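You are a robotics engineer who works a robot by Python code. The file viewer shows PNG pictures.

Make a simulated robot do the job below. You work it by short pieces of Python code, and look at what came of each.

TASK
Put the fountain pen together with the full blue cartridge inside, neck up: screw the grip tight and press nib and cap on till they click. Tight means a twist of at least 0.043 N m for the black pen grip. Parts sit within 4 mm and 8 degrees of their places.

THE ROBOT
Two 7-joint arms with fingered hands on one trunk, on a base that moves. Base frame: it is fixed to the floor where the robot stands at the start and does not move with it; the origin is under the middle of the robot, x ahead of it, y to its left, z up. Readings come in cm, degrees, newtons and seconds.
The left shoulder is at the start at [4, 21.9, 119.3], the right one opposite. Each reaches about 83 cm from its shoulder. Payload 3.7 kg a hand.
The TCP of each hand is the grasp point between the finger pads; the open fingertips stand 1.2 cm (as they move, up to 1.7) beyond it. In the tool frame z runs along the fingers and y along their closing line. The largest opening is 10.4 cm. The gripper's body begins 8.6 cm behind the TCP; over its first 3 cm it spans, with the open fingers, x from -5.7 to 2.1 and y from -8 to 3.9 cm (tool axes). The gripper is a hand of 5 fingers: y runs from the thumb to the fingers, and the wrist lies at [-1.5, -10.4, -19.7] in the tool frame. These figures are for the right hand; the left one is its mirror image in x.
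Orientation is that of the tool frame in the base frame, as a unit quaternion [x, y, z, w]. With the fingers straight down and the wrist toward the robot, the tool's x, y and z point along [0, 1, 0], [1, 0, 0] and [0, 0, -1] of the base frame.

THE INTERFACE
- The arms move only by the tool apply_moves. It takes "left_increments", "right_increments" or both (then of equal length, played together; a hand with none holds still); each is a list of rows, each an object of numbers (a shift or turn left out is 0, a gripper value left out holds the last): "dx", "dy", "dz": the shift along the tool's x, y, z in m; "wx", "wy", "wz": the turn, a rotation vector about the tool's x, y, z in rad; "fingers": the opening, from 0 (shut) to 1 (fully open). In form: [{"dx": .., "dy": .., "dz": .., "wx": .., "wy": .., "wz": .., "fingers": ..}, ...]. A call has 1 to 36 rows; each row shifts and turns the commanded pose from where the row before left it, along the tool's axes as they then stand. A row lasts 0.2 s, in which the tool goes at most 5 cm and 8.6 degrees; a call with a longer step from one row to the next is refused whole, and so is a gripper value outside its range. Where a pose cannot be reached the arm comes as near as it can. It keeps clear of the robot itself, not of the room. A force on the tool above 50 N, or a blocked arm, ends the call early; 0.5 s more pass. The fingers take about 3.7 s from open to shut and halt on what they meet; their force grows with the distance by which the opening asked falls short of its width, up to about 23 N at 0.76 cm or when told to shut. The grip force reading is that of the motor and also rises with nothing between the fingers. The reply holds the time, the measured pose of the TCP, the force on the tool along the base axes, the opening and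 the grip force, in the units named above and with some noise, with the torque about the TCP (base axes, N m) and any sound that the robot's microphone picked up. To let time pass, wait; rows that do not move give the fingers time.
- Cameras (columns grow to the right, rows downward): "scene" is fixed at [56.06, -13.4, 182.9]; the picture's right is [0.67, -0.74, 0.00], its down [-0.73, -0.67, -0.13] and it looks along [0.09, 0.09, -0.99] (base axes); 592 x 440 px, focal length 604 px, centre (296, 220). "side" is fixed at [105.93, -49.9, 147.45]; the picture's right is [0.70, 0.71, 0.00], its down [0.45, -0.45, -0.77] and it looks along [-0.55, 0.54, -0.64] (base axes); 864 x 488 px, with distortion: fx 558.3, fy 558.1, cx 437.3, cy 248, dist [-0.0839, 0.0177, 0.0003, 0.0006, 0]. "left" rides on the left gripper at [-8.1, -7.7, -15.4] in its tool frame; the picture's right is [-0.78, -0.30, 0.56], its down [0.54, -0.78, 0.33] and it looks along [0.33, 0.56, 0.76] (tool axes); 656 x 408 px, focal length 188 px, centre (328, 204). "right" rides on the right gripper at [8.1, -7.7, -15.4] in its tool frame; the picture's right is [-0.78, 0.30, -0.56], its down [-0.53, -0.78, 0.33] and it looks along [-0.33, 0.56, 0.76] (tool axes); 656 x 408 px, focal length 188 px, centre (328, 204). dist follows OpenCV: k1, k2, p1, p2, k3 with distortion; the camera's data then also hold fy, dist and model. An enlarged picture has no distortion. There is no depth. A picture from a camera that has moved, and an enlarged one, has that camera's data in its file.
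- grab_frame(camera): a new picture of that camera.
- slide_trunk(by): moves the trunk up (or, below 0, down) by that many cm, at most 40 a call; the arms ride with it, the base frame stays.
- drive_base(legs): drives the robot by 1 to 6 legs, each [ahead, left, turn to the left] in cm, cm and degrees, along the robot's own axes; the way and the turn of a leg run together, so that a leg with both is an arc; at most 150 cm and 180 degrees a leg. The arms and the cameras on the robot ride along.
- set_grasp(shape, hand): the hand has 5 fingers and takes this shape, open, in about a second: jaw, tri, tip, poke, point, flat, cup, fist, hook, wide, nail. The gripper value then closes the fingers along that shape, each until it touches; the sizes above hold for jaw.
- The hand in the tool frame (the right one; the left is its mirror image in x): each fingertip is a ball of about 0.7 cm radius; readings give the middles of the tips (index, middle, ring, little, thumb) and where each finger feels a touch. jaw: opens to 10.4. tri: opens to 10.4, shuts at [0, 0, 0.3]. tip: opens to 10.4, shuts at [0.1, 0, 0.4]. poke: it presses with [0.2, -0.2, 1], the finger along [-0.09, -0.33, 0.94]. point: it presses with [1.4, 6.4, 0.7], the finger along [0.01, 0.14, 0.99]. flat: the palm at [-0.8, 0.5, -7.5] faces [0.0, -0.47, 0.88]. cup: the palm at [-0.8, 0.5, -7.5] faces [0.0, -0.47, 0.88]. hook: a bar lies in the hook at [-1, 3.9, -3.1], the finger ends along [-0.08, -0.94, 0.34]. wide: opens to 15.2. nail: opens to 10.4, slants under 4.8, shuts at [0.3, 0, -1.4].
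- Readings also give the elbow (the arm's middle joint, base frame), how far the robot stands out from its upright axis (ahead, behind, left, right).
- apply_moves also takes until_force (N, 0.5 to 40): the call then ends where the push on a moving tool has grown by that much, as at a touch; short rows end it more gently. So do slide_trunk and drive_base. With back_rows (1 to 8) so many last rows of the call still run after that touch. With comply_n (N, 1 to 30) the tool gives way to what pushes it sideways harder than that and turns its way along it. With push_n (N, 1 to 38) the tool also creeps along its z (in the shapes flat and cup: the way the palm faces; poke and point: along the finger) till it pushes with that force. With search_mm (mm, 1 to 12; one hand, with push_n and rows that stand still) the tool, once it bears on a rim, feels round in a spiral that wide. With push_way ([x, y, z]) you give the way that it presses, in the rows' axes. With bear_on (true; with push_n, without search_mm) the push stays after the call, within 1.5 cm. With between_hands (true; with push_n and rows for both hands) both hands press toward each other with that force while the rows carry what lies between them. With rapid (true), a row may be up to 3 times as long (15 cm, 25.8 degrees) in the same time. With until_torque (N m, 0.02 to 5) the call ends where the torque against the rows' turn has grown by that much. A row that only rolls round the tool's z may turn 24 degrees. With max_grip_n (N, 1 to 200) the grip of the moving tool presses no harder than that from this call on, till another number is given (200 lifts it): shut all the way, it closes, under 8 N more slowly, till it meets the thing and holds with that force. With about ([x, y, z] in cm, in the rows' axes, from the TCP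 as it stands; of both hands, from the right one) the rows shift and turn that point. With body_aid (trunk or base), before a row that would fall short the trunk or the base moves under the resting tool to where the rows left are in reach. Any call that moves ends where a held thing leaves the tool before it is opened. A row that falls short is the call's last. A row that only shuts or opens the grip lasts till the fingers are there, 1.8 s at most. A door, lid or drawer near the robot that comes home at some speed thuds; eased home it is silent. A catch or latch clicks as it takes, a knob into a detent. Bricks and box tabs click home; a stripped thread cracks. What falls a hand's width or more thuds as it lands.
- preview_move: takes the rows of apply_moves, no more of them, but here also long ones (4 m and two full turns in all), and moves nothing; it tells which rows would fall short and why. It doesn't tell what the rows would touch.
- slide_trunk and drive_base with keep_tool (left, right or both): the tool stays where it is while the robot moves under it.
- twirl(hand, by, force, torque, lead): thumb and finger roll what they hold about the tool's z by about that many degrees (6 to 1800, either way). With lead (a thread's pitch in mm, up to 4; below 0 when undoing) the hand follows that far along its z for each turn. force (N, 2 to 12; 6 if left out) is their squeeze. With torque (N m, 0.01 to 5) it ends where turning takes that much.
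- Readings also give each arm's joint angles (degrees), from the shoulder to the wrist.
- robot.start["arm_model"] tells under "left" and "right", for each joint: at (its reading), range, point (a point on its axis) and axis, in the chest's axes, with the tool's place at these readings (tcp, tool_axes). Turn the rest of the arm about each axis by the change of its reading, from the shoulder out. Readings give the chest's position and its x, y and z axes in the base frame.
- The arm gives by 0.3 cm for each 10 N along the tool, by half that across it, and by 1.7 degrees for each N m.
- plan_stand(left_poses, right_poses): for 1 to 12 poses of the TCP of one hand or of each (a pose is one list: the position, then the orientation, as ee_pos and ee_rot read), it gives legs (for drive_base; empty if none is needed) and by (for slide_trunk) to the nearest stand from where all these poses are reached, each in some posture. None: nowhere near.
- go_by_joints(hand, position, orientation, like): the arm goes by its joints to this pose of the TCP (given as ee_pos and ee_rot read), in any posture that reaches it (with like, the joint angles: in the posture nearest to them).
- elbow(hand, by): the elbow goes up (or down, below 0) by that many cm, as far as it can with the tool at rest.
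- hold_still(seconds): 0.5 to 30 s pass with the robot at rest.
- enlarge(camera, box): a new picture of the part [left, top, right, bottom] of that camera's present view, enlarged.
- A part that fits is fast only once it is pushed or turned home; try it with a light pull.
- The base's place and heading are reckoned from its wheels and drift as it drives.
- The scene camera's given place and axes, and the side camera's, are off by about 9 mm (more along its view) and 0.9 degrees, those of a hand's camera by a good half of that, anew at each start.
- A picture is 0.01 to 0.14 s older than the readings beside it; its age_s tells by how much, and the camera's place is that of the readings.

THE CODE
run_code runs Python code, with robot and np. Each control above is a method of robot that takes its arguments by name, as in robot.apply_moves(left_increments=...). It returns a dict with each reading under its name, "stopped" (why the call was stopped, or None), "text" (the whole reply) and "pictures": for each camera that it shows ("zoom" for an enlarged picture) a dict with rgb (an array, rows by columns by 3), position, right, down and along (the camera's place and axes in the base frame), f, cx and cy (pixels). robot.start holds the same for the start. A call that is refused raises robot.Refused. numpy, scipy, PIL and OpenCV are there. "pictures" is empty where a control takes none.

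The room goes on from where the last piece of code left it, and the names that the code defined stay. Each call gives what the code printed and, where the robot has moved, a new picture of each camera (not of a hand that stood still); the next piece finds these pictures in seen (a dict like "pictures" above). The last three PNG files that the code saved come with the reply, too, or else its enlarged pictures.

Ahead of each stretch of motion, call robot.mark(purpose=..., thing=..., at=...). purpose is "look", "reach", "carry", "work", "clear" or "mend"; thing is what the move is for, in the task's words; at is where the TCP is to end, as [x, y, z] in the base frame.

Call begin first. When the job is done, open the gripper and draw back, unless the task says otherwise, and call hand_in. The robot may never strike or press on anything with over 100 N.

Request:
begin()

```text
The code runs in /workdir/runs/start0.
t: 0.0
left_ee_pos: [52.75, 14.78, 113.4]
left_ee_rot: [0.707, 0.707, 0.0, 0.0]
left_force: [0.1, -0.2, -0.1]
left_moment: [-0.01, 0.0, 0.0]
left_opening: 10.37
left_finger_force: 0.0
left_shape: jaw
left_fingertips: [[-0.54, 5.77, 0.32], [1.1, 5.95, 0.46], [2.81, 6.03, -0.01], [4.35, 5.71, -1.85], [-0.01, -5.87, 0.18]]
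left_joint angles: [83.2, 34.2, -53.8, 103.7, 56.8, -104.1, 53.7]
left_elbow: [30.96, 38.35, 117.07]
right_ee_pos: [38.22, -31.03, 111.57]
right_ee_rot: [0.707, 0.707, 0.0, -0.001]
right_force: [0.2, 0.0, 0.5]
right_moment: [-0.02, -0.04, -0.01]
right_opening: 10.37
right_finger_force: 0.1
right_shape: jaw
right_fingertips: [[0.59, 5.86, 0.22], [-1.1, 5.92, 0.39], [-2.75, 5.94, 0.0], [-4.29, 5.69, -1.94], [-0.01, -5.88, 0.22]]
right_joint angles: [-3.1, 104.9, 24.2, 132.0, -92.8, 69.9, -129.3]
right_elbow: [6.43, -52.37, 128.02]
trunk travel left (down, up): [-43.0, 4.2]
robot x, y, heading: [-0.05, -0.02, -0.1]
stands out: [60.3, 32.3, 45.9, 60.0]
chest position: [0.09, -0.1, 119.25]
chest axes: [[1.0, 0.0, -0.0018], [0.0, 1.0, 0.0009], [0.0018, -0.0009, 1.0]]
at 0 s; pictures: scene, right, left, side
```

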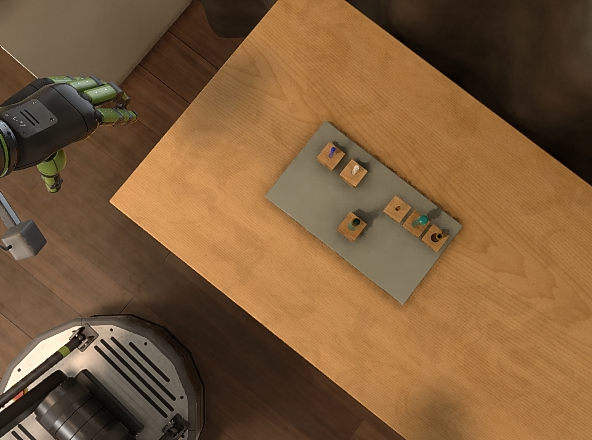

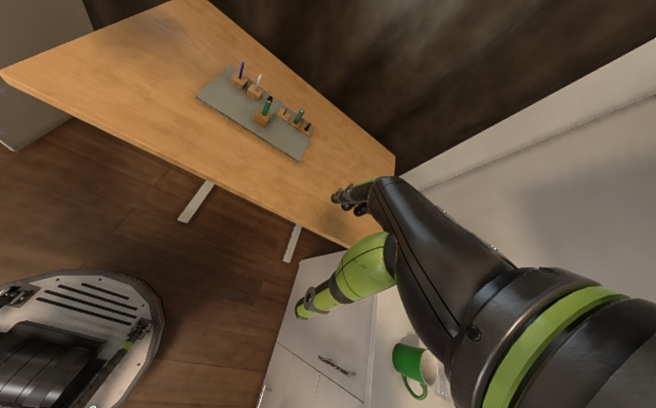

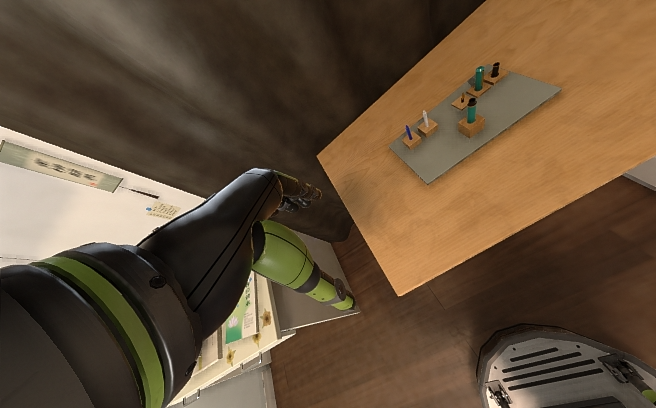

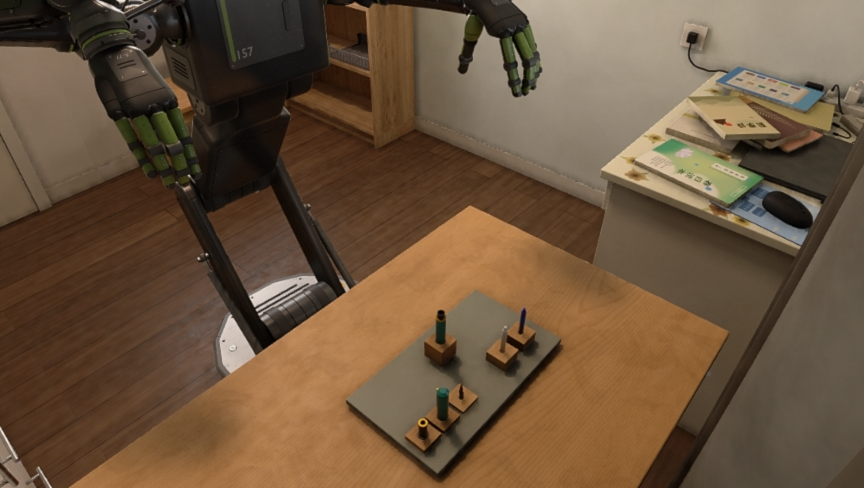

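```python
from PIL import Image
import json
print(robot.start.keys())
print(json.dumps(robot.start['arm_model'], default=str)[:3000])
def save(p,name): Image.fromarray(p['rgb']).save(name)
z1=robot.enlarge(camera='side',box=[390,290,570,470]); save(z1['pictures']['zoom'],'a.png')
print({k:(v if k!='rgb' else v.shape) for k,v in z1['pictures']['zoom'].items()})
z2=robot.enlarge(camera='scene',box=[300,125,470,265]); save(z2['pictures']['zoom'],'b.png')
z3=robot.enlarge(camera='left',box=[390,50,520,160]); save(z3['pictures']['zoom'],'c.png')
```

```text
dict_keys(['stopped', 'text', 't', 'left_ee_pos', 'left_ee_rot', 'left_force', 'left_moment', 'left_opening', 'left_finger_force', 'left_shape', 'left_fingertips', 'left_joint angles', 'left_elbow', 'right_ee_pos', 'right_ee_rot', 'right_force', 'right_moment', 'right_opening', 'right_finger_force', 'right_shape', 'right_fingertips', 'right_joint angles', 'right_elbow', 'trunk travel left (down, up)', 'robot x, y, heading', 'stands out', 'chest position', 'chest axes', 'pictures', 'arm_model'])
{"left": {"at": [83.16, 34.16, -53.75, 103.68, 56.79, -104.06, 53.69], "range": [[-66.0, 170.0], [-23.0, 147.0], [-147.0, 147.0], [2.0, 144.0], [-164.0, 164.0], [-115.0, 115.0], [-172.0, 172.0]], "point": [[3.79, 15.17, 0.05], [3.79, 22.02, 0.05], [11.61, 27.36, -0.88], [30.9, 38.49, -1.98], [35.64, 31.96, 3.17], [41.82, 16.41, 13.97], [45.14, 16.4, 9.59]], "axis": [[0.0, -1.0, 0.0009], [0.1174, 0.0009, 0.9931], [-0.8218, -0.5614, 0.0976], [0.235, -0.49, -0.8394], [-0.3101, 0.7807, -0.5426], [-0.642, -0.5929, -0.4861], [-0.6048, 0.002, 0.7964]], "slides": [false, false, false, false, false, false, false], "tcp": [52.34, 14.86, -5.71], "tool_axes": [[0.0005, 1.0, -0.0022], [1.0, -0.0005, 0.0038], [0.0038, -0.0022, -1.0]]}, "right":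 {"at": [-3.1, 104.87, 24.23, 132.04, -92.81, 69.94, -129.32], "range": [[-66.0, 170.0], [-23.0, 147.0], [-147.0, 147.0], [2.0, 144.0], [-164.0, 164.0], [-115.0, 115.0], [-172.0, 172.0]], "point": [[3.79, -14.96, 0.08], [3.79, -21.81, 0.09], [3.92, -31.0, 2.53], [6.08, -52.25, 8.94], [13.75, -46.74, 10.59], [27.34, -32.3, 12.32], [30.66, -32.3, 7.93]], "axis": [[0.0, -1.0, 0.0009], [-0.9986, 0.0, 0.0524], [0.0134, -0.9663, 0.2571], [-0.3636, 0.2348, 0.9015], [0.6827, 0.7255, 0.0864], [-0.6151, 0.6346, -0.4678], [0.6045, -0.0013, -0.7966]], "slides": [false, false, false, false, false, false, false], "tcp": [37.85, -30.82, -7.37], "tool_axes": [[0.0018, 1.0, -0.0003], [1.0, -0.0018, 0.0034], [0.0034, -0.0003, -1.0]]}}
{'position': array([105.93, -49.9 , 147.45]), 'right': array([0.7   , 0.7141, 0.    ]), 'down': array([ 0.4544, -0.4454, -0.7715]), 'along': array([-0.5509,  0.5401, -0.6363]), 'f': 1477.0, 'cx': 316.9, 'cy': -111.4, 'age_s': 0.037, 'rgb': (486, 864, 3)}
at 0 s; pictures: a.png, b.png, c.png
```

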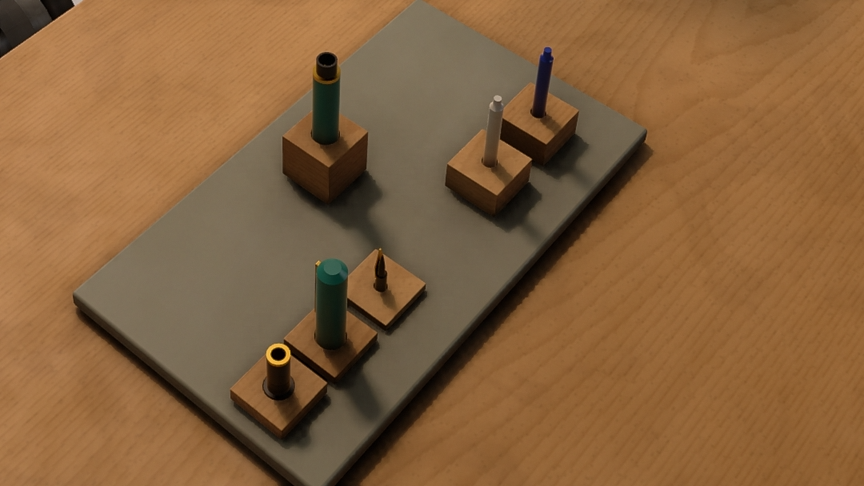

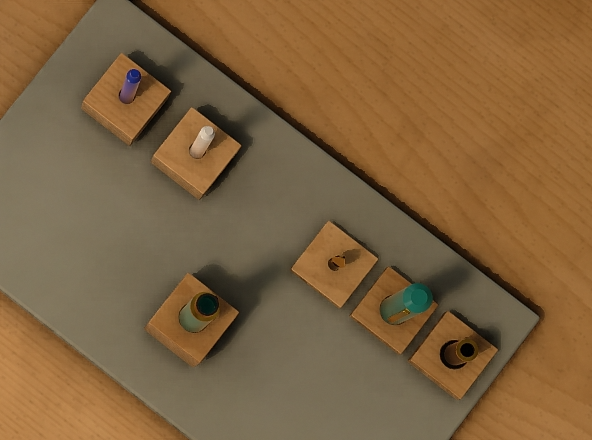

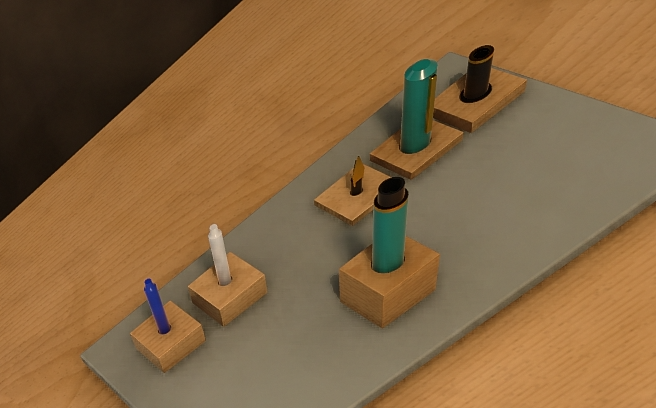

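```python
SZ={'scene':(592,440),'side':(864,488),'left':(656,408),'right':(656,408)}
def zoom(cam,cx,cy,k=6):
    W,H=SZ[cam]; w=W/k/2;h=H/k/2
    cx=min(max(cx,w),W-w); cy=min(max(cy,h),H-h)
    return robot.enlarge(camera=cam,box=[cx-w,cy-h,cx+w,cy+h])['pictures']['zoom']
Z={}
Z['side1']=zoom('side',482,333); Z['side2']=zoom('side',442,412); Z['right1']=zoom('right',272,100)
def up(p,name,s=1.5):
    im=Image.fromarray(p['rgb']); im.resize((int(im.width*s),int(im.height*s)),Image.LANCZOS).save(name)
up(Z['side1'],'a.png',2);up(Z['side2'],'b.png',2);up(Z['right1'],'c.png',2)
for k in Z: print(k,{a:(v if a!='rgb' else v.shape) for a,v in Z[k].items()})
```

```text
side1 {'position': array([105.93, -49.9 , 147.45]), 'right': array([0.7   , 0.7141, 0.    ]), 'down': array([ 0.4544, -0.4454, -0.7715]), 'along': array([-0.5509,  0.5401, -0.6363]), 'f': 3296.6, 'cx': 165.9, 'cy': -261.9, 'age_s': 0.037, 'rgb': (486, 864, 3)}
side2 {'position': array([105.93, -49.9 , 147.45]), 'right': array([0.7   , 0.7141, 0.    ]), 'down': array([ 0.4544, -0.4454, -0.7715]), 'along': array([-0.5509,  0.5401, -0.6363]), 'f': 3251.6, 'cx': 404.3, 'cy': -721.3, 'age_s': 0.037, 'rgb': (486, 864, 3)}
right1 {'position': array([ 30.55, -22.83, 127.14]), 'right': array([ 0.2949, -0.778 ,  0.5547]), 'down': array([-0.7787, -0.5321, -0.3324]), 'along': array([ 0.5538, -0.3339, -0.7628]), 'f': 1124.7, 'cx': 663.8, 'cy': 827.6, 'age_s': 0.053, 'rgb': (408, 656, 3)}
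at 0 s; pictures: a.png, b.png, c.png
```

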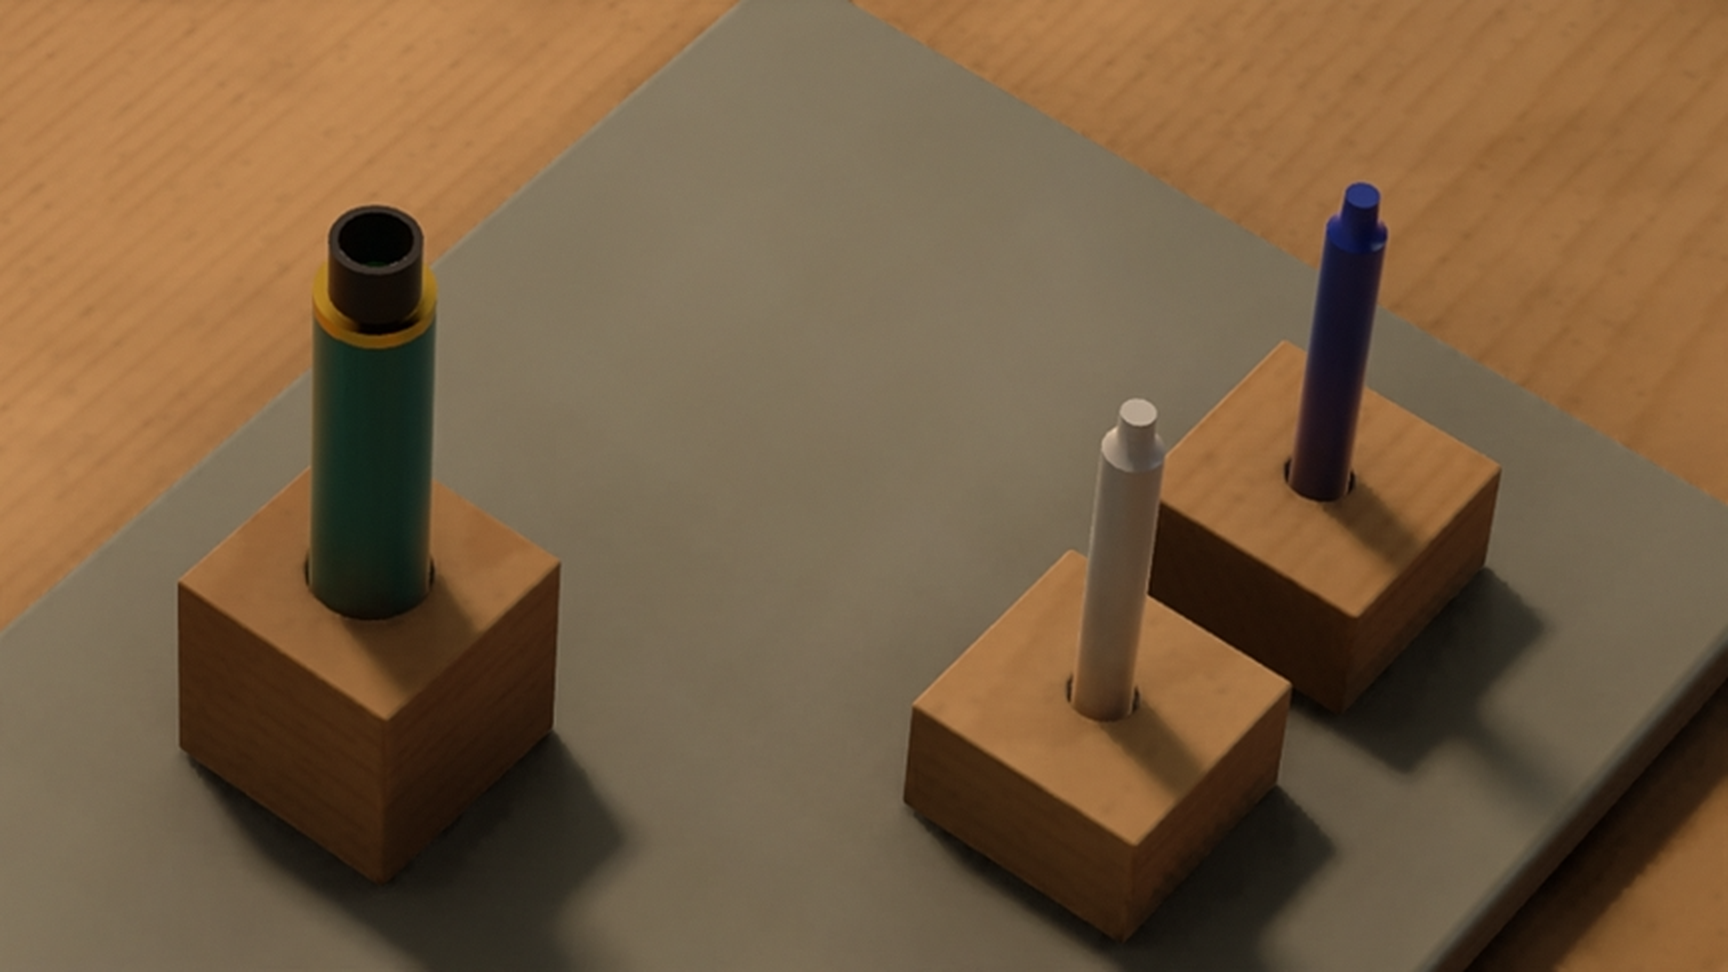

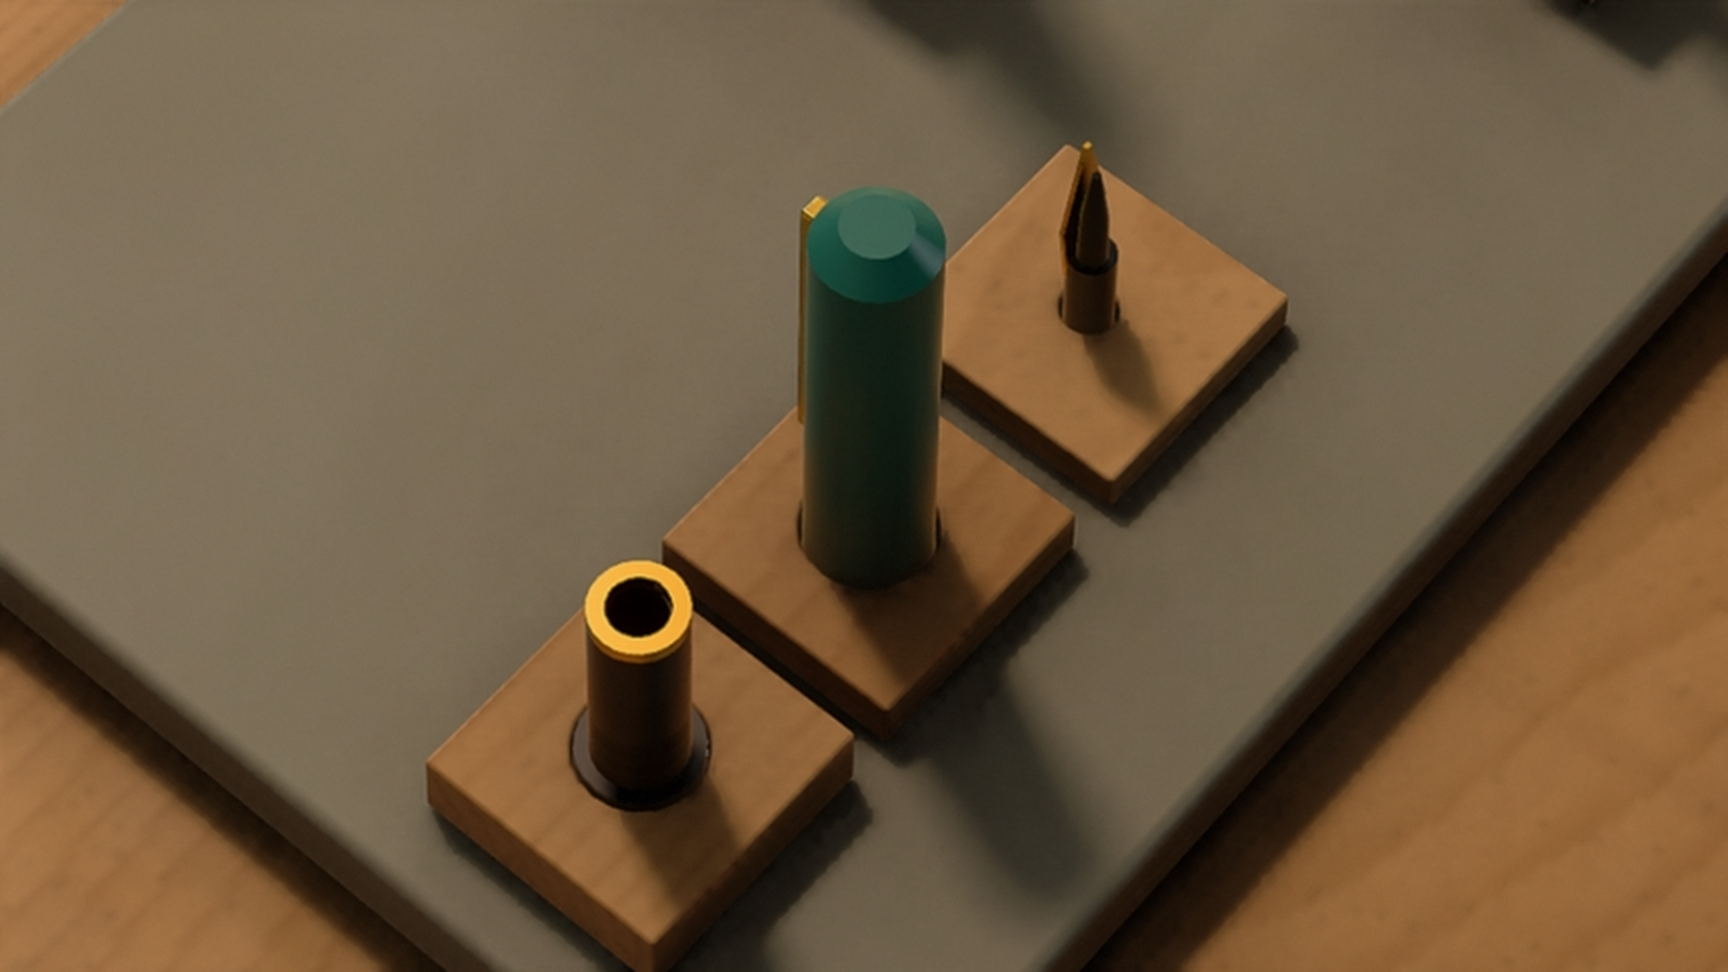

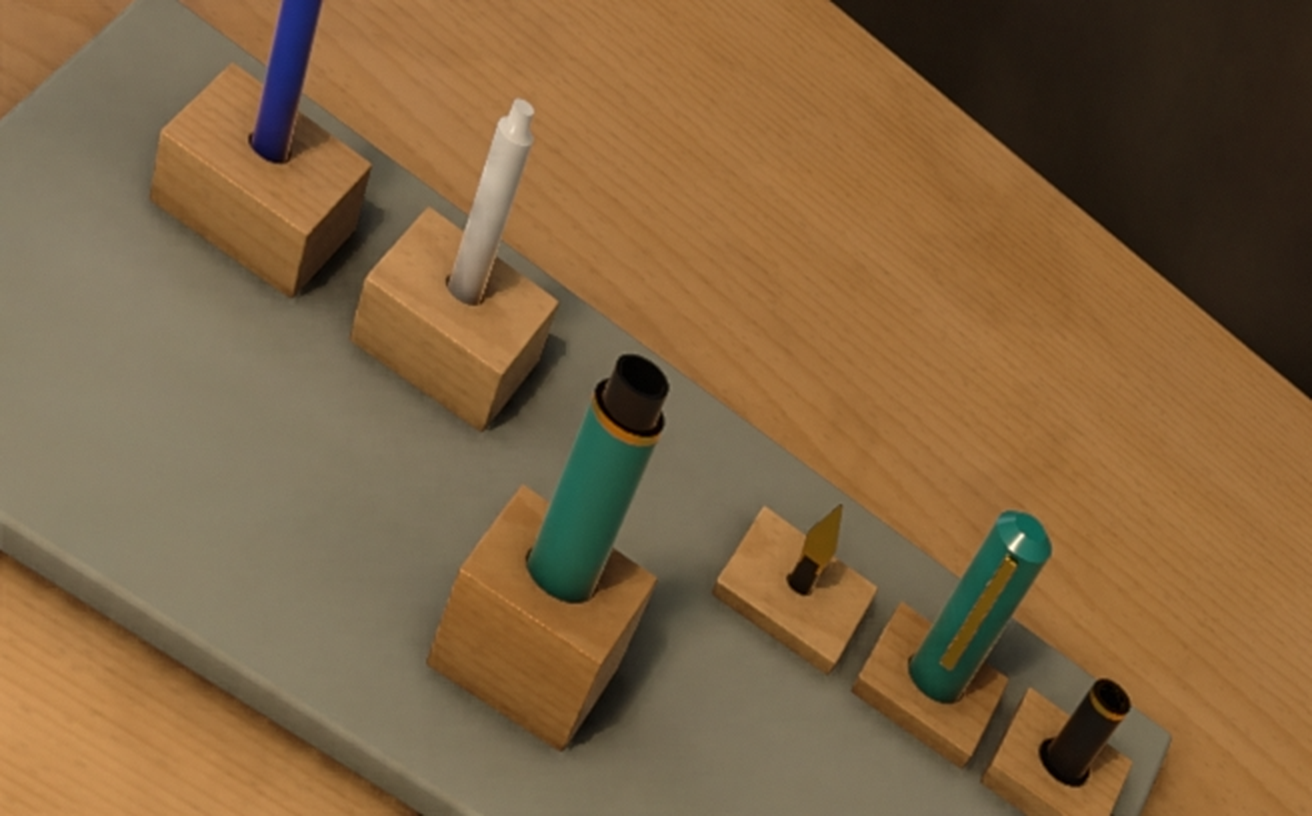

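```python
Z['scene1']=zoom('scene',345,168); Z['scene2']=zoom('scene',410,225); Z['scene3']=zoom('scene',365,215)
up(Z['scene1'],'a.png',2);up(Z['scene2'],'b.png',2);up(Z['scene3'],'c.png',2)
```

```text
at 0 s; pictures: a.png, b.png, c.png
```

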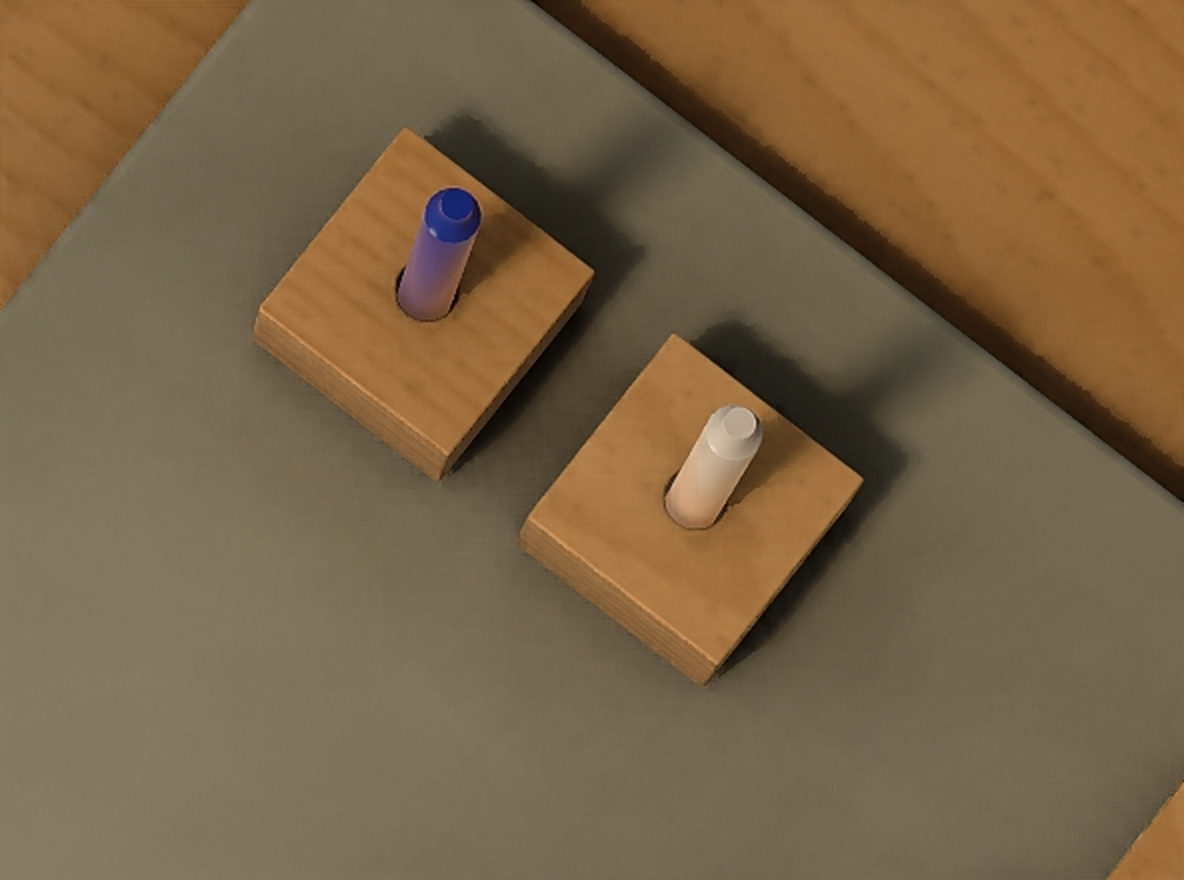

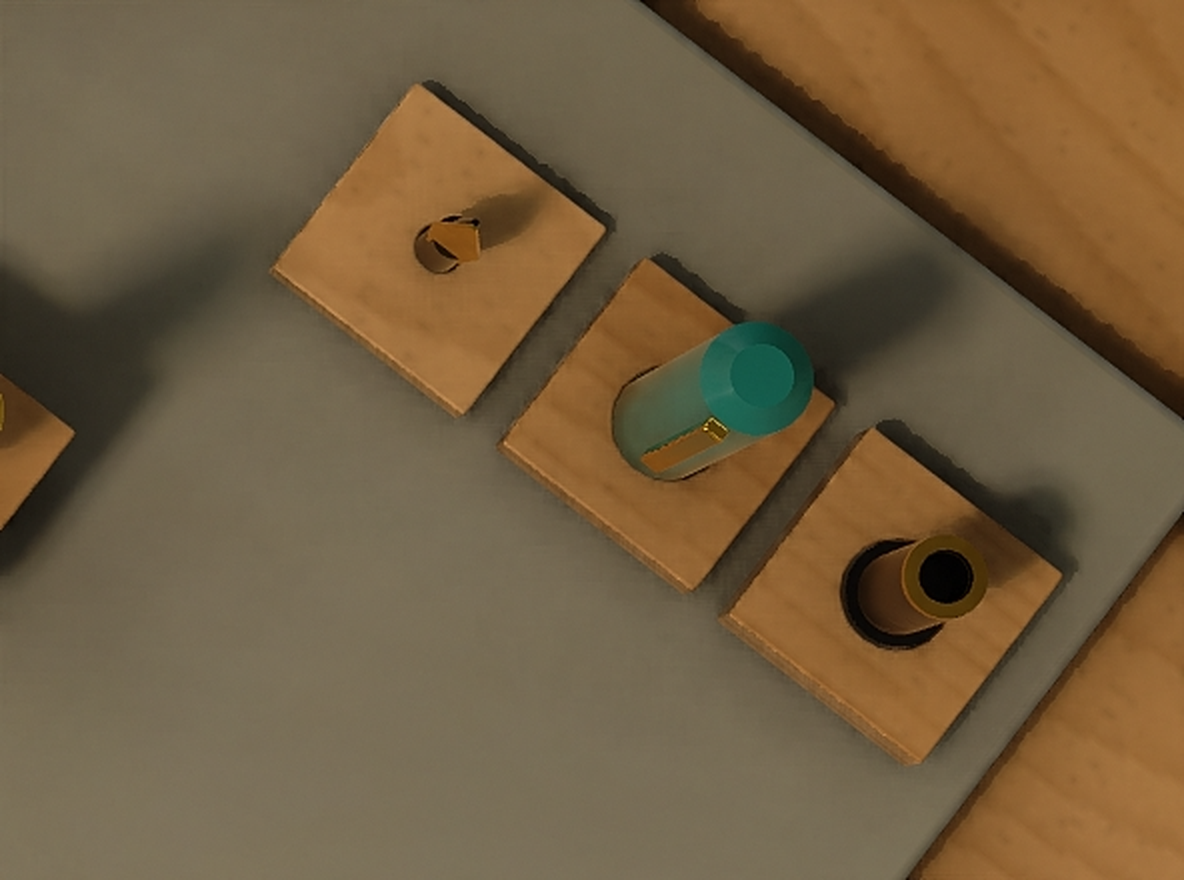

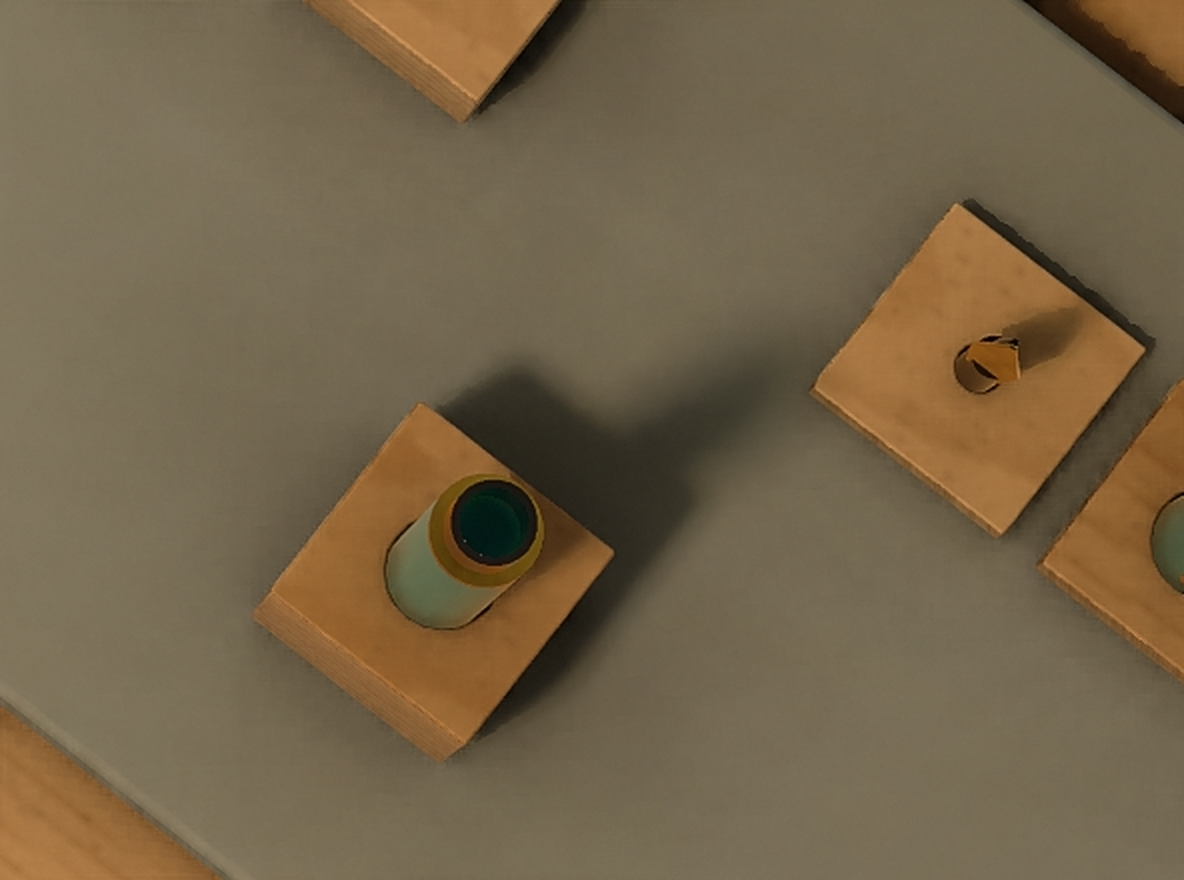

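```python
Z['left1']=zoom('left',440,122); Z['left2']=zoom('left',478,90); Z['right2']=zoom('right',262,85)
up(Z['left1'],'a.png',2);up(Z['left2'],'b.png',2);up(Z['right2'],'c.png',2)
```

```text
at 0 s; pictures: a.png, b.png, c.png
```

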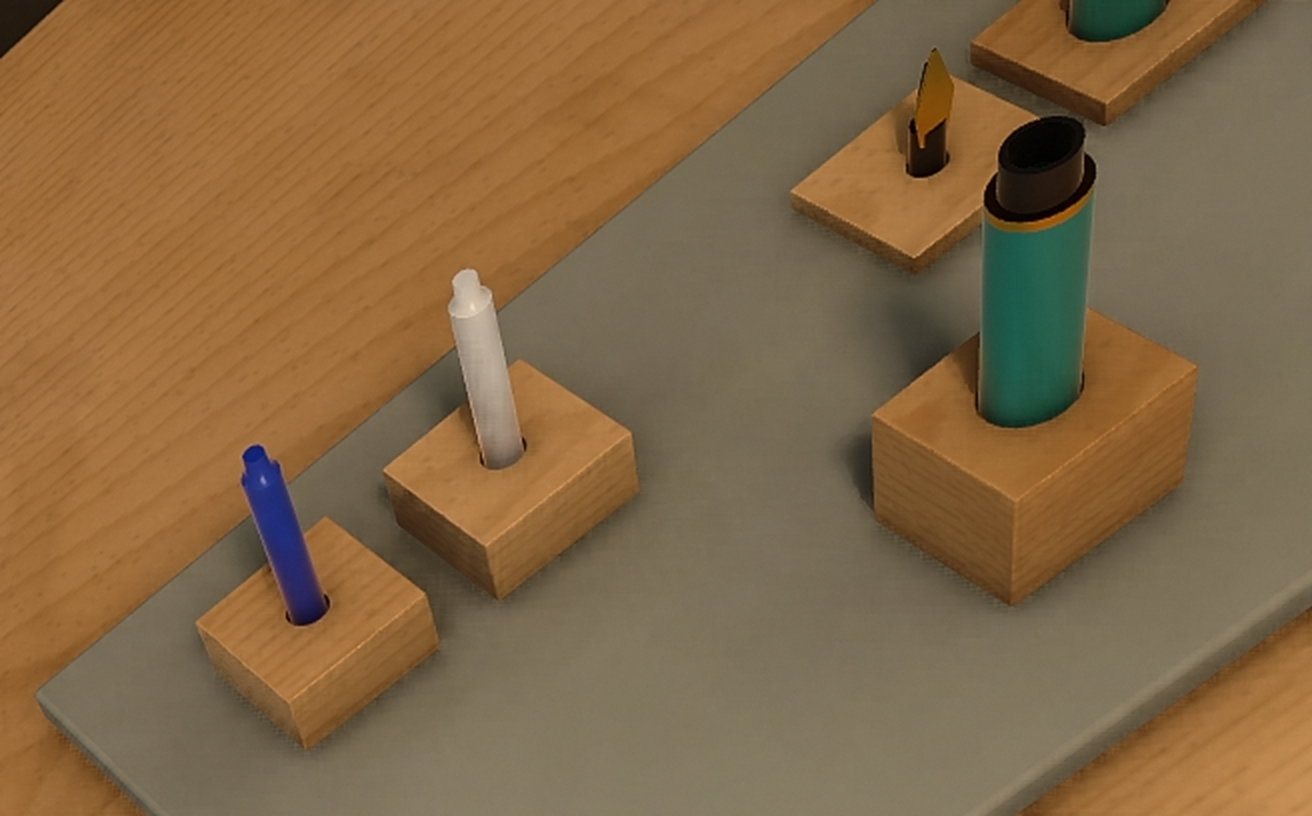

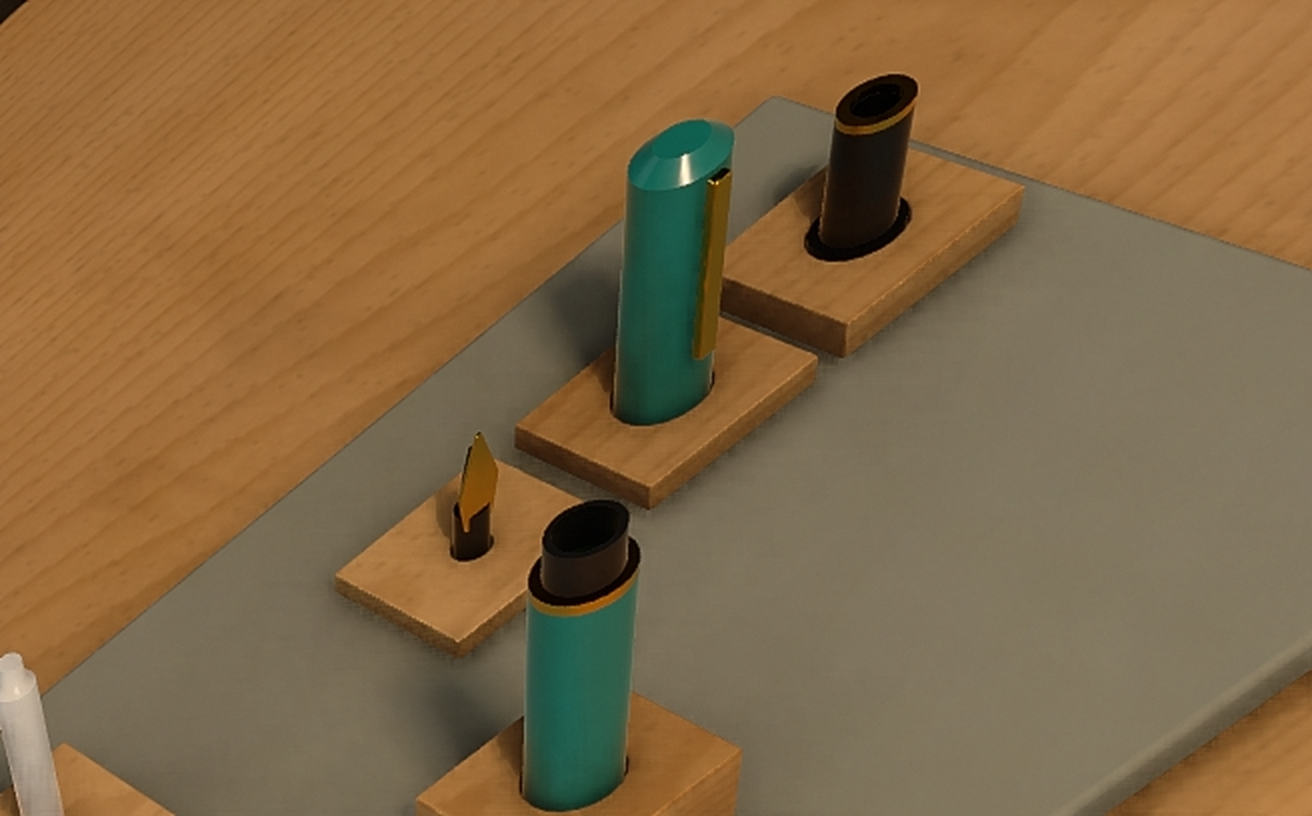

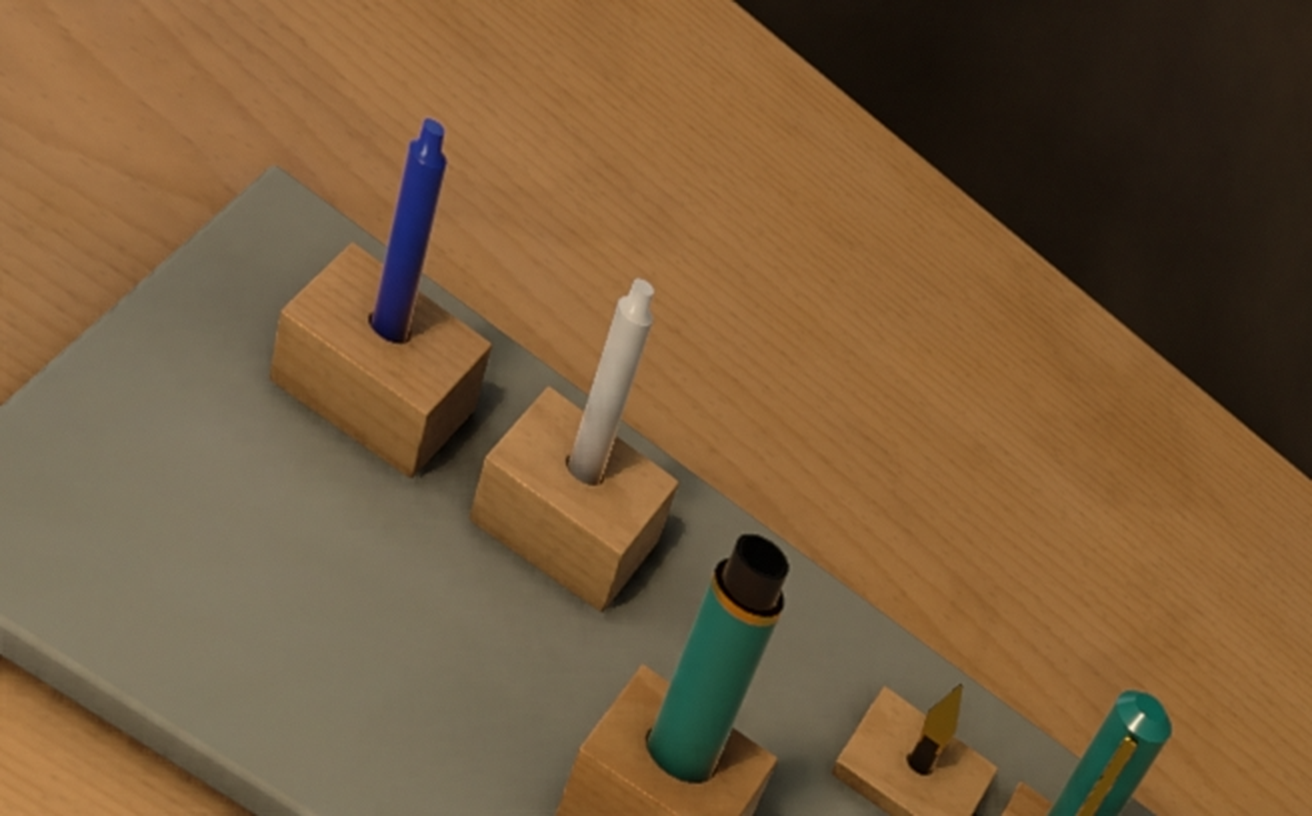

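```python
from scipy.spatial.transform import Rotation as R
from scipy.optimize import least_squares
OBS=[]  # (camname, pic, pointname, u, v, sigma px)
def addobs(cam,p,d,s=2.0,sig=1.0):
    for n,(u,v) in d.items(): OBS.append((cam,p,n,u/s,v/s,sig))
addobs('side',Z['side1'],dict(B_mm=(179,582),B_pm=(388,718),B_pp=(560,562),B_top=(376,239),Bb_mm=(181,748),Bb_pm=(385,882),Bb_pp=(553,729),
  W_mp=(1072,550),W_mm=(913,706),W_pm=(1133,846),W_pp=(1291,685),W_top=(1138,412),U_mp=(1285,341),U_pp=(1501,467),U_pm=(1356,616),U_top=(1362,195)))
addobs('side',Z['side2'],dict(N_mp=(1067,145),N_pp=(1287,295),N_pm=(1113,483),N_top=(1087,144),C_mm=(663,543),C_pm=(888,712),C_pp=(1074,514),C_top=(877,227),G_mm=(427,763),G_pm=(653,943),G_pp=(853,737),G_top=(639,607)))
addobs('scene',Z['scene1'],dict(U_pp=(406,127),U_pm=(594,271),U_mm=(447,456),U_mp=(260,310),U_top=(456,206),W_pp=(674,334),W_pm=(863,480),W_mm=(717,666),W_mp=(527,520),W_top=(739,423)))
addobs('scene',Z['scene2'],dict(N_pp=(417,84),N_pm=(606,230),N_mm=(463,413),N_mp=(274,267),N_top=(478,222),C_pp=(646,258),C_pm=(836,405),C_mm=(693,589),C_mp=(503,442),C_top=(762,375),G_pp=(873,427),G_pm=(1063,574),G_mm=(921,760),G_mp=(730,613),G_top=(945,577)))
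addobs('scene',Z['scene3'],dict(B_pp=(420,403),B_pm=(614,551),B_mm=(466,742),B_mp=(272,592),B_top=(494,522)))
addobs('left',Z['left1'],dict(U_pp=(197,624),U_pm=(326,517),U_mm=(426,594),U_mp=(290,703),U_top=(254,452),W_pp=(384,470),W_pm=(520,360),W_mm=(631,432),W_mp=(489,545),W_top=(466,276),B_pp=(873,415),B_mm=(1197,367),B_mp=(1016,501),B_top=(1042,144),N_pp=(791,192),N_mp=(915,258),N_top=(935,48),Bb_pp=(875,518),Bb_mm=(1184,474)))
addobs('left',Z['left2'],dict(C_pp=(516,429),C_mp=(650,487),C_mm=(817,355),C_top=(683,138),G_mp=(848,324),G_mm=(1024,187),G_top=(878,99)))
addobs('right',Z['right1'],dict(U_pp=(232,64),U_pm=(371,165),U_mm=(307,235),U_mp=(162,130),W_pp=(429,208),W_pm=(558,302),W_mm=(501,378),W_mp=(367,277),W_top=(522,107),B_pp=(524,486),B_pm=(656,577),B_mm=(602,666),B_mp=(461,568),B_top=(642,376),N_pp=(765,507),N_pm=(877,589),N_top=(841,505),C_pp=(902,603),C_pm=(1007,679),C_top=(1023,528),G_top=(1111,696),Bb_mm=(564,748)))
addobs('right',Z['right2'],dict(U_top=(433,127)))
CAMS=['scene','side','left','right']
CE={c:np.zeros(6) for c in CAMS}
def camRT(cam,p,e=None):
    e=CE[cam] if e is None else e
    M=np.stack([p['right'],p['down'],p['along']],1)
    return M@R.from_rotvec(e[3:]).as_matrix(), np.array(p['position'])+M@e[:3]
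def proj(cam,p,X,e=None):
    M,t=camRT(cam,p,e); q=(np.asarray(X,float)-t)@M
    return np.stack([p['cx']+p['f']*q[...,0]/q[...,2],p['cy']+p['f']*q[...,1]/q[...,2]],-1)
def ray(cam,p,u,v):
    M,t=camRT(cam,p); d=M@np.array([(u-p['cx'])/p['f'],(v-p['cy'])/p['f'],1]); return t,d/np.linalg.norm(d)
def tri(rs):
    A=np.zeros((3,3));b=np.zeros(3)
    for t,d in rs:
        Q=np.eye(3)-np.outer(d,d);A+=Q;b+=Q@t
    X=np.linalg.solve(A,b)
    return X,[round(float(np.linalg.norm(np.cross(X-t,d))),3) for t,d in rs]
KNOWN={}
def BA(verbose=True):
    global PT
    names=sorted({o[2] for o in OBS if o[2] in KNOWN or sum(1 for q in OBS if q[2]==o[2])>1})
    X0=[KNOWN[n][0] if n in KNOWN else tri([ray(c,p,u,v) for c,p,m,u,v,s in OBS if m==n])[0] for n in names]
    ix={n:i for i,n in enumerate(names)}
    ob=[o for o in OBS if o[2] in ix]
    pics=[]
    for o in ob:
        if not any(o[1] is q[1] for q in pics): pics.append((o[0],o[1]))
    grp=[(c,p,np.array([ix[o[2]] for o in ob if o[1] is p]),np.array([o[3:6] for o in ob if o[1] is p])) for c,p in pics]
    def res(x):
        E={c:x[6*i:6*i+6] for i,c in enumerate(CAMS)}; P=x[24:].reshape(-1,3); r=[]
        for c,p,ii,uv in grp: r.append(((proj(c,p,P[ii],E[c])-uv[:,:2])/uv[:,2:]).ravel())
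        for c in CAMS:
            k=1 if c in('scene','side') else .55
            r.append(E[c]/(k*np.array([.5,.5,.8,.009,.009,.009])))
        for b in 'BWUNCG':
            zs=[P[ix[b+'_'+s],2] for s in('mm','mp','pm','pp') if b+'_'+s in ix]
            r.append((np.array(zs)-np.mean(zs))/.01)
        r.append(np.array([P[ix['U_pp'],2]-P[ix['W_pp'],2]])/.01)
        for n in KNOWN:
            if n in ix: r.append((P[ix[n]]-KNOWN[n][0])/KNOWN[n][1])
        return np.concatenate(r)
    x0=np.concatenate([CE[c] for c in CAMS]+X0)
    s=least_squares(res,x0,loss='soft_l1',f_scale=2,x_scale='jac')
    for i,c in enumerate(CAMS): CE[c]=s.x[6*i:6*i+6]
    PT={n:s.x[24:].reshape(-1,3)[i] for n,i in ix.items()}
    cov=np.linalg.inv(s.jac.T@s.jac); sd=np.sqrt(np.diag(cov))[24:].reshape(-1,3)
    print('rms',np.sqrt(np.mean(s.fun**2)))
    for c in CAMS: print(c,CE[c][:3].round(2),np.degrees(CE[c][3:]).round(2))
    for n in names:
        if verbose or 'top' in n: print(n,PT[n].round(2),sd[ix[n]].round(2))
    for o in ob:
        e=proj(o[0],o[1],PT[o[2]])-o[3:5]
        if np.linalg.norm(e)>2.5*o[5]: print('big',o[0],o[2],e.round(1))
np.set_printoptions(suppress=True,linewidth=160)
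BA()
```

```text
rms 0.5343472045192745
scene [-0.11  0.06  0.91] [-0.34  0.73 -0.97]
side [ 0.31  0.3  -0.75] [ 0.04  0.31 -0.55]
left [ 0.15  0.23 -0.43] [0.42 0.42 0.06]
right [ 0.1  -0.23 -0.09] [-0.22 -0.42  0.1 ]
B_mm [ 69.21 -15.23  88.71] [0.33 0.25 0.43]
B_mp [ 68.93 -12.07  88.71] [0.33 0.24 0.43]
B_pm [ 72.37 -14.92  88.71] [0.34 0.25 0.43]
B_pp [ 72.08 -11.79  88.71] [0.34 0.25 0.43]
B_top [ 70.64 -13.52  94.3 ] [0.33 0.24 0.39]
Bb_mm [ 69.28 -15.27  85.82] [0.33 0.25 0.45]
Bb_pp [ 72.12 -11.8   85.74] [0.35 0.25 0.45]
C_mm [ 76.92 -22.41  86.27] [0.37 0.27 0.45]
C_mp [ 76.63 -19.24  86.27] [0.37 0.26 0.45]
C_pm [ 80.07 -22.13  86.27] [0.39 0.27 0.45]
C_pp [ 79.77 -18.96  86.27] [0.38 0.27 0.45]
C_top [ 78.34 -20.7   91.65] [0.37 0.26 0.41]
G_mm [ 77.24 -26.11  86.47] [0.37 0.28 0.45]
G_mp [ 76.96 -22.95  86.47] [0.37 0.27 0.45]
G_pm [ 80.38 -25.82  86.47] [0.39 0.29 0.45]
G_pp [ 80.12 -22.68  86.47] [0.38 0.28 0.45]
G_top [ 78.66 -24.4   89.09] [0.37 0.28 0.43]
N_mp [ 76.28 -15.44  86.18] [0.37 0.26 0.45]
N_pm [ 79.74 -18.33  86.18] [0.38 0.27 0.45]
N_pp [ 79.43 -15.15  86.19] [0.38 0.26 0.45]
N_top [ 77.88 -16.91  89.08] [0.37 0.26 0.43]
U_mm [75.37 -5.08 87.51] [0.36 0.26 0.44]
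U_mp [75.1  -1.92 87.51] [0.36 0.26 0.44]
U_pm [78.54 -4.79 87.51] [0.38 0.26 0.44]
U_pp [78.25 -1.63 87.51] [0.38 0.27 0.44]
U_top [76.81 -3.38 92.39] [0.36 0.25 0.41]
W_mm [75.76 -9.6  87.5 ] [0.36 0.25 0.44]
W_mp [75.49 -6.44 87.51] [0.36 0.25 0.44]
W_pm [78.92 -9.31 87.5 ] [0.38 0.26 0.44]
W_pp [78.66 -6.15 87.51] [0.38 0.26 0.44]
W_top [77.21 -7.89 92.4 ] [0.36 0.25 0.41]
big right C_top [ 3.2 -0.3]
at 0 s; pictures: none, as the robot has not moved
```

```python
def h_on_axis(cam,p,xy,u,v,s=2):
    t,d=ray(cam,p,u/s,v/s); k=((np.array(xy[:2])-t[:2])@d[:2])/(d[:2]@d[:2]); X=t+k*d; return X
def width(cam,p,X,px,s=2):
    M,t=camRT(cam,p); return px/s*((X-t)@M[:,2])/p['f']
s1,s2=Z['side1'],Z['side2']
B=PT['B_top'];U=PT['U_top'];G=PT['G_top'];C=PT['C_top'];N=PT['N_top']
print('barrel neck od,id',width('side',s1,B,95),width('side',s1,B,76),'body',width('side',s1,B,123),'shoulder',h_on_axis('side',s1,B,375,293))
print('cart d',width('side',s1,U,61),'neck',width('side',s1,U,35),'shoulder',h_on_axis('side',s1,U,1356,233))
print('grip od',width('side',s2,G,107),'id',width('side',s2,G,67),'flange',width('side',s2,G-[0,0,2.6],136),h_on_axis('side',s2,G,640,748))
print('cap od',width('side',s2,C,138),h_on_axis('side',s2,C,877,245))
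Nc=(PT['N_mp']+PT['N_pm'])/2; print(Nc)
print('nib collar',width('side',s2,N,52),h_on_axis('side',s2,Nc,1092,253),h_on_axis('side',s2,Nc,1089,311))
for n in 'BUCG': print(n,np.mean([PT[n+'_'+s] for s in('mm','mp','pm','pp')],0).round(2))
q=[0.707,0.707,0,0]
print(robot.plan_stand(right_poses=[[76.8,-3.4,91]+q,[70.6,-13.5,102]+q,[78.7,-24.4,88]+q,[70.6,-13.5,95]+q])['text'])
```

```text
barrel neck od,id 1.0612438044941286 0.8489950435953028 body 1.3740314521345034 shoulder [ 70.64895903 -13.51812302  93.42847536]
cart d 0.7124823817422666 neck 0.4088013665734317 shoulder [76.80967299 -3.37993438 91.74763784]
grip od 1.0967074749704637 id 0.686723372177767 flange 1.4285153690682384 [ 78.6654906  -24.39478589  86.4875771 ]
cap od 1.4264468461300142 [ 78.34669863 -20.69129283  91.34122156]
[ 78.01079681 -16.88377712  86.18270155]
nib collar 0.5690501087007268 [ 78.00795092 -16.88622626  87.22517771] [ 78.01382485 -16.88117216  86.15242702]
B [ 70.65 -13.5   88.71]
U [76.81 -3.35 87.51]
C [ 78.35 -20.69  86.27]
G [ 78.67 -24.39  86.47]
legs: [[22.5, 0.0, 0.0]]
by: 0.0
at 0 s; pictures: scene, side
```

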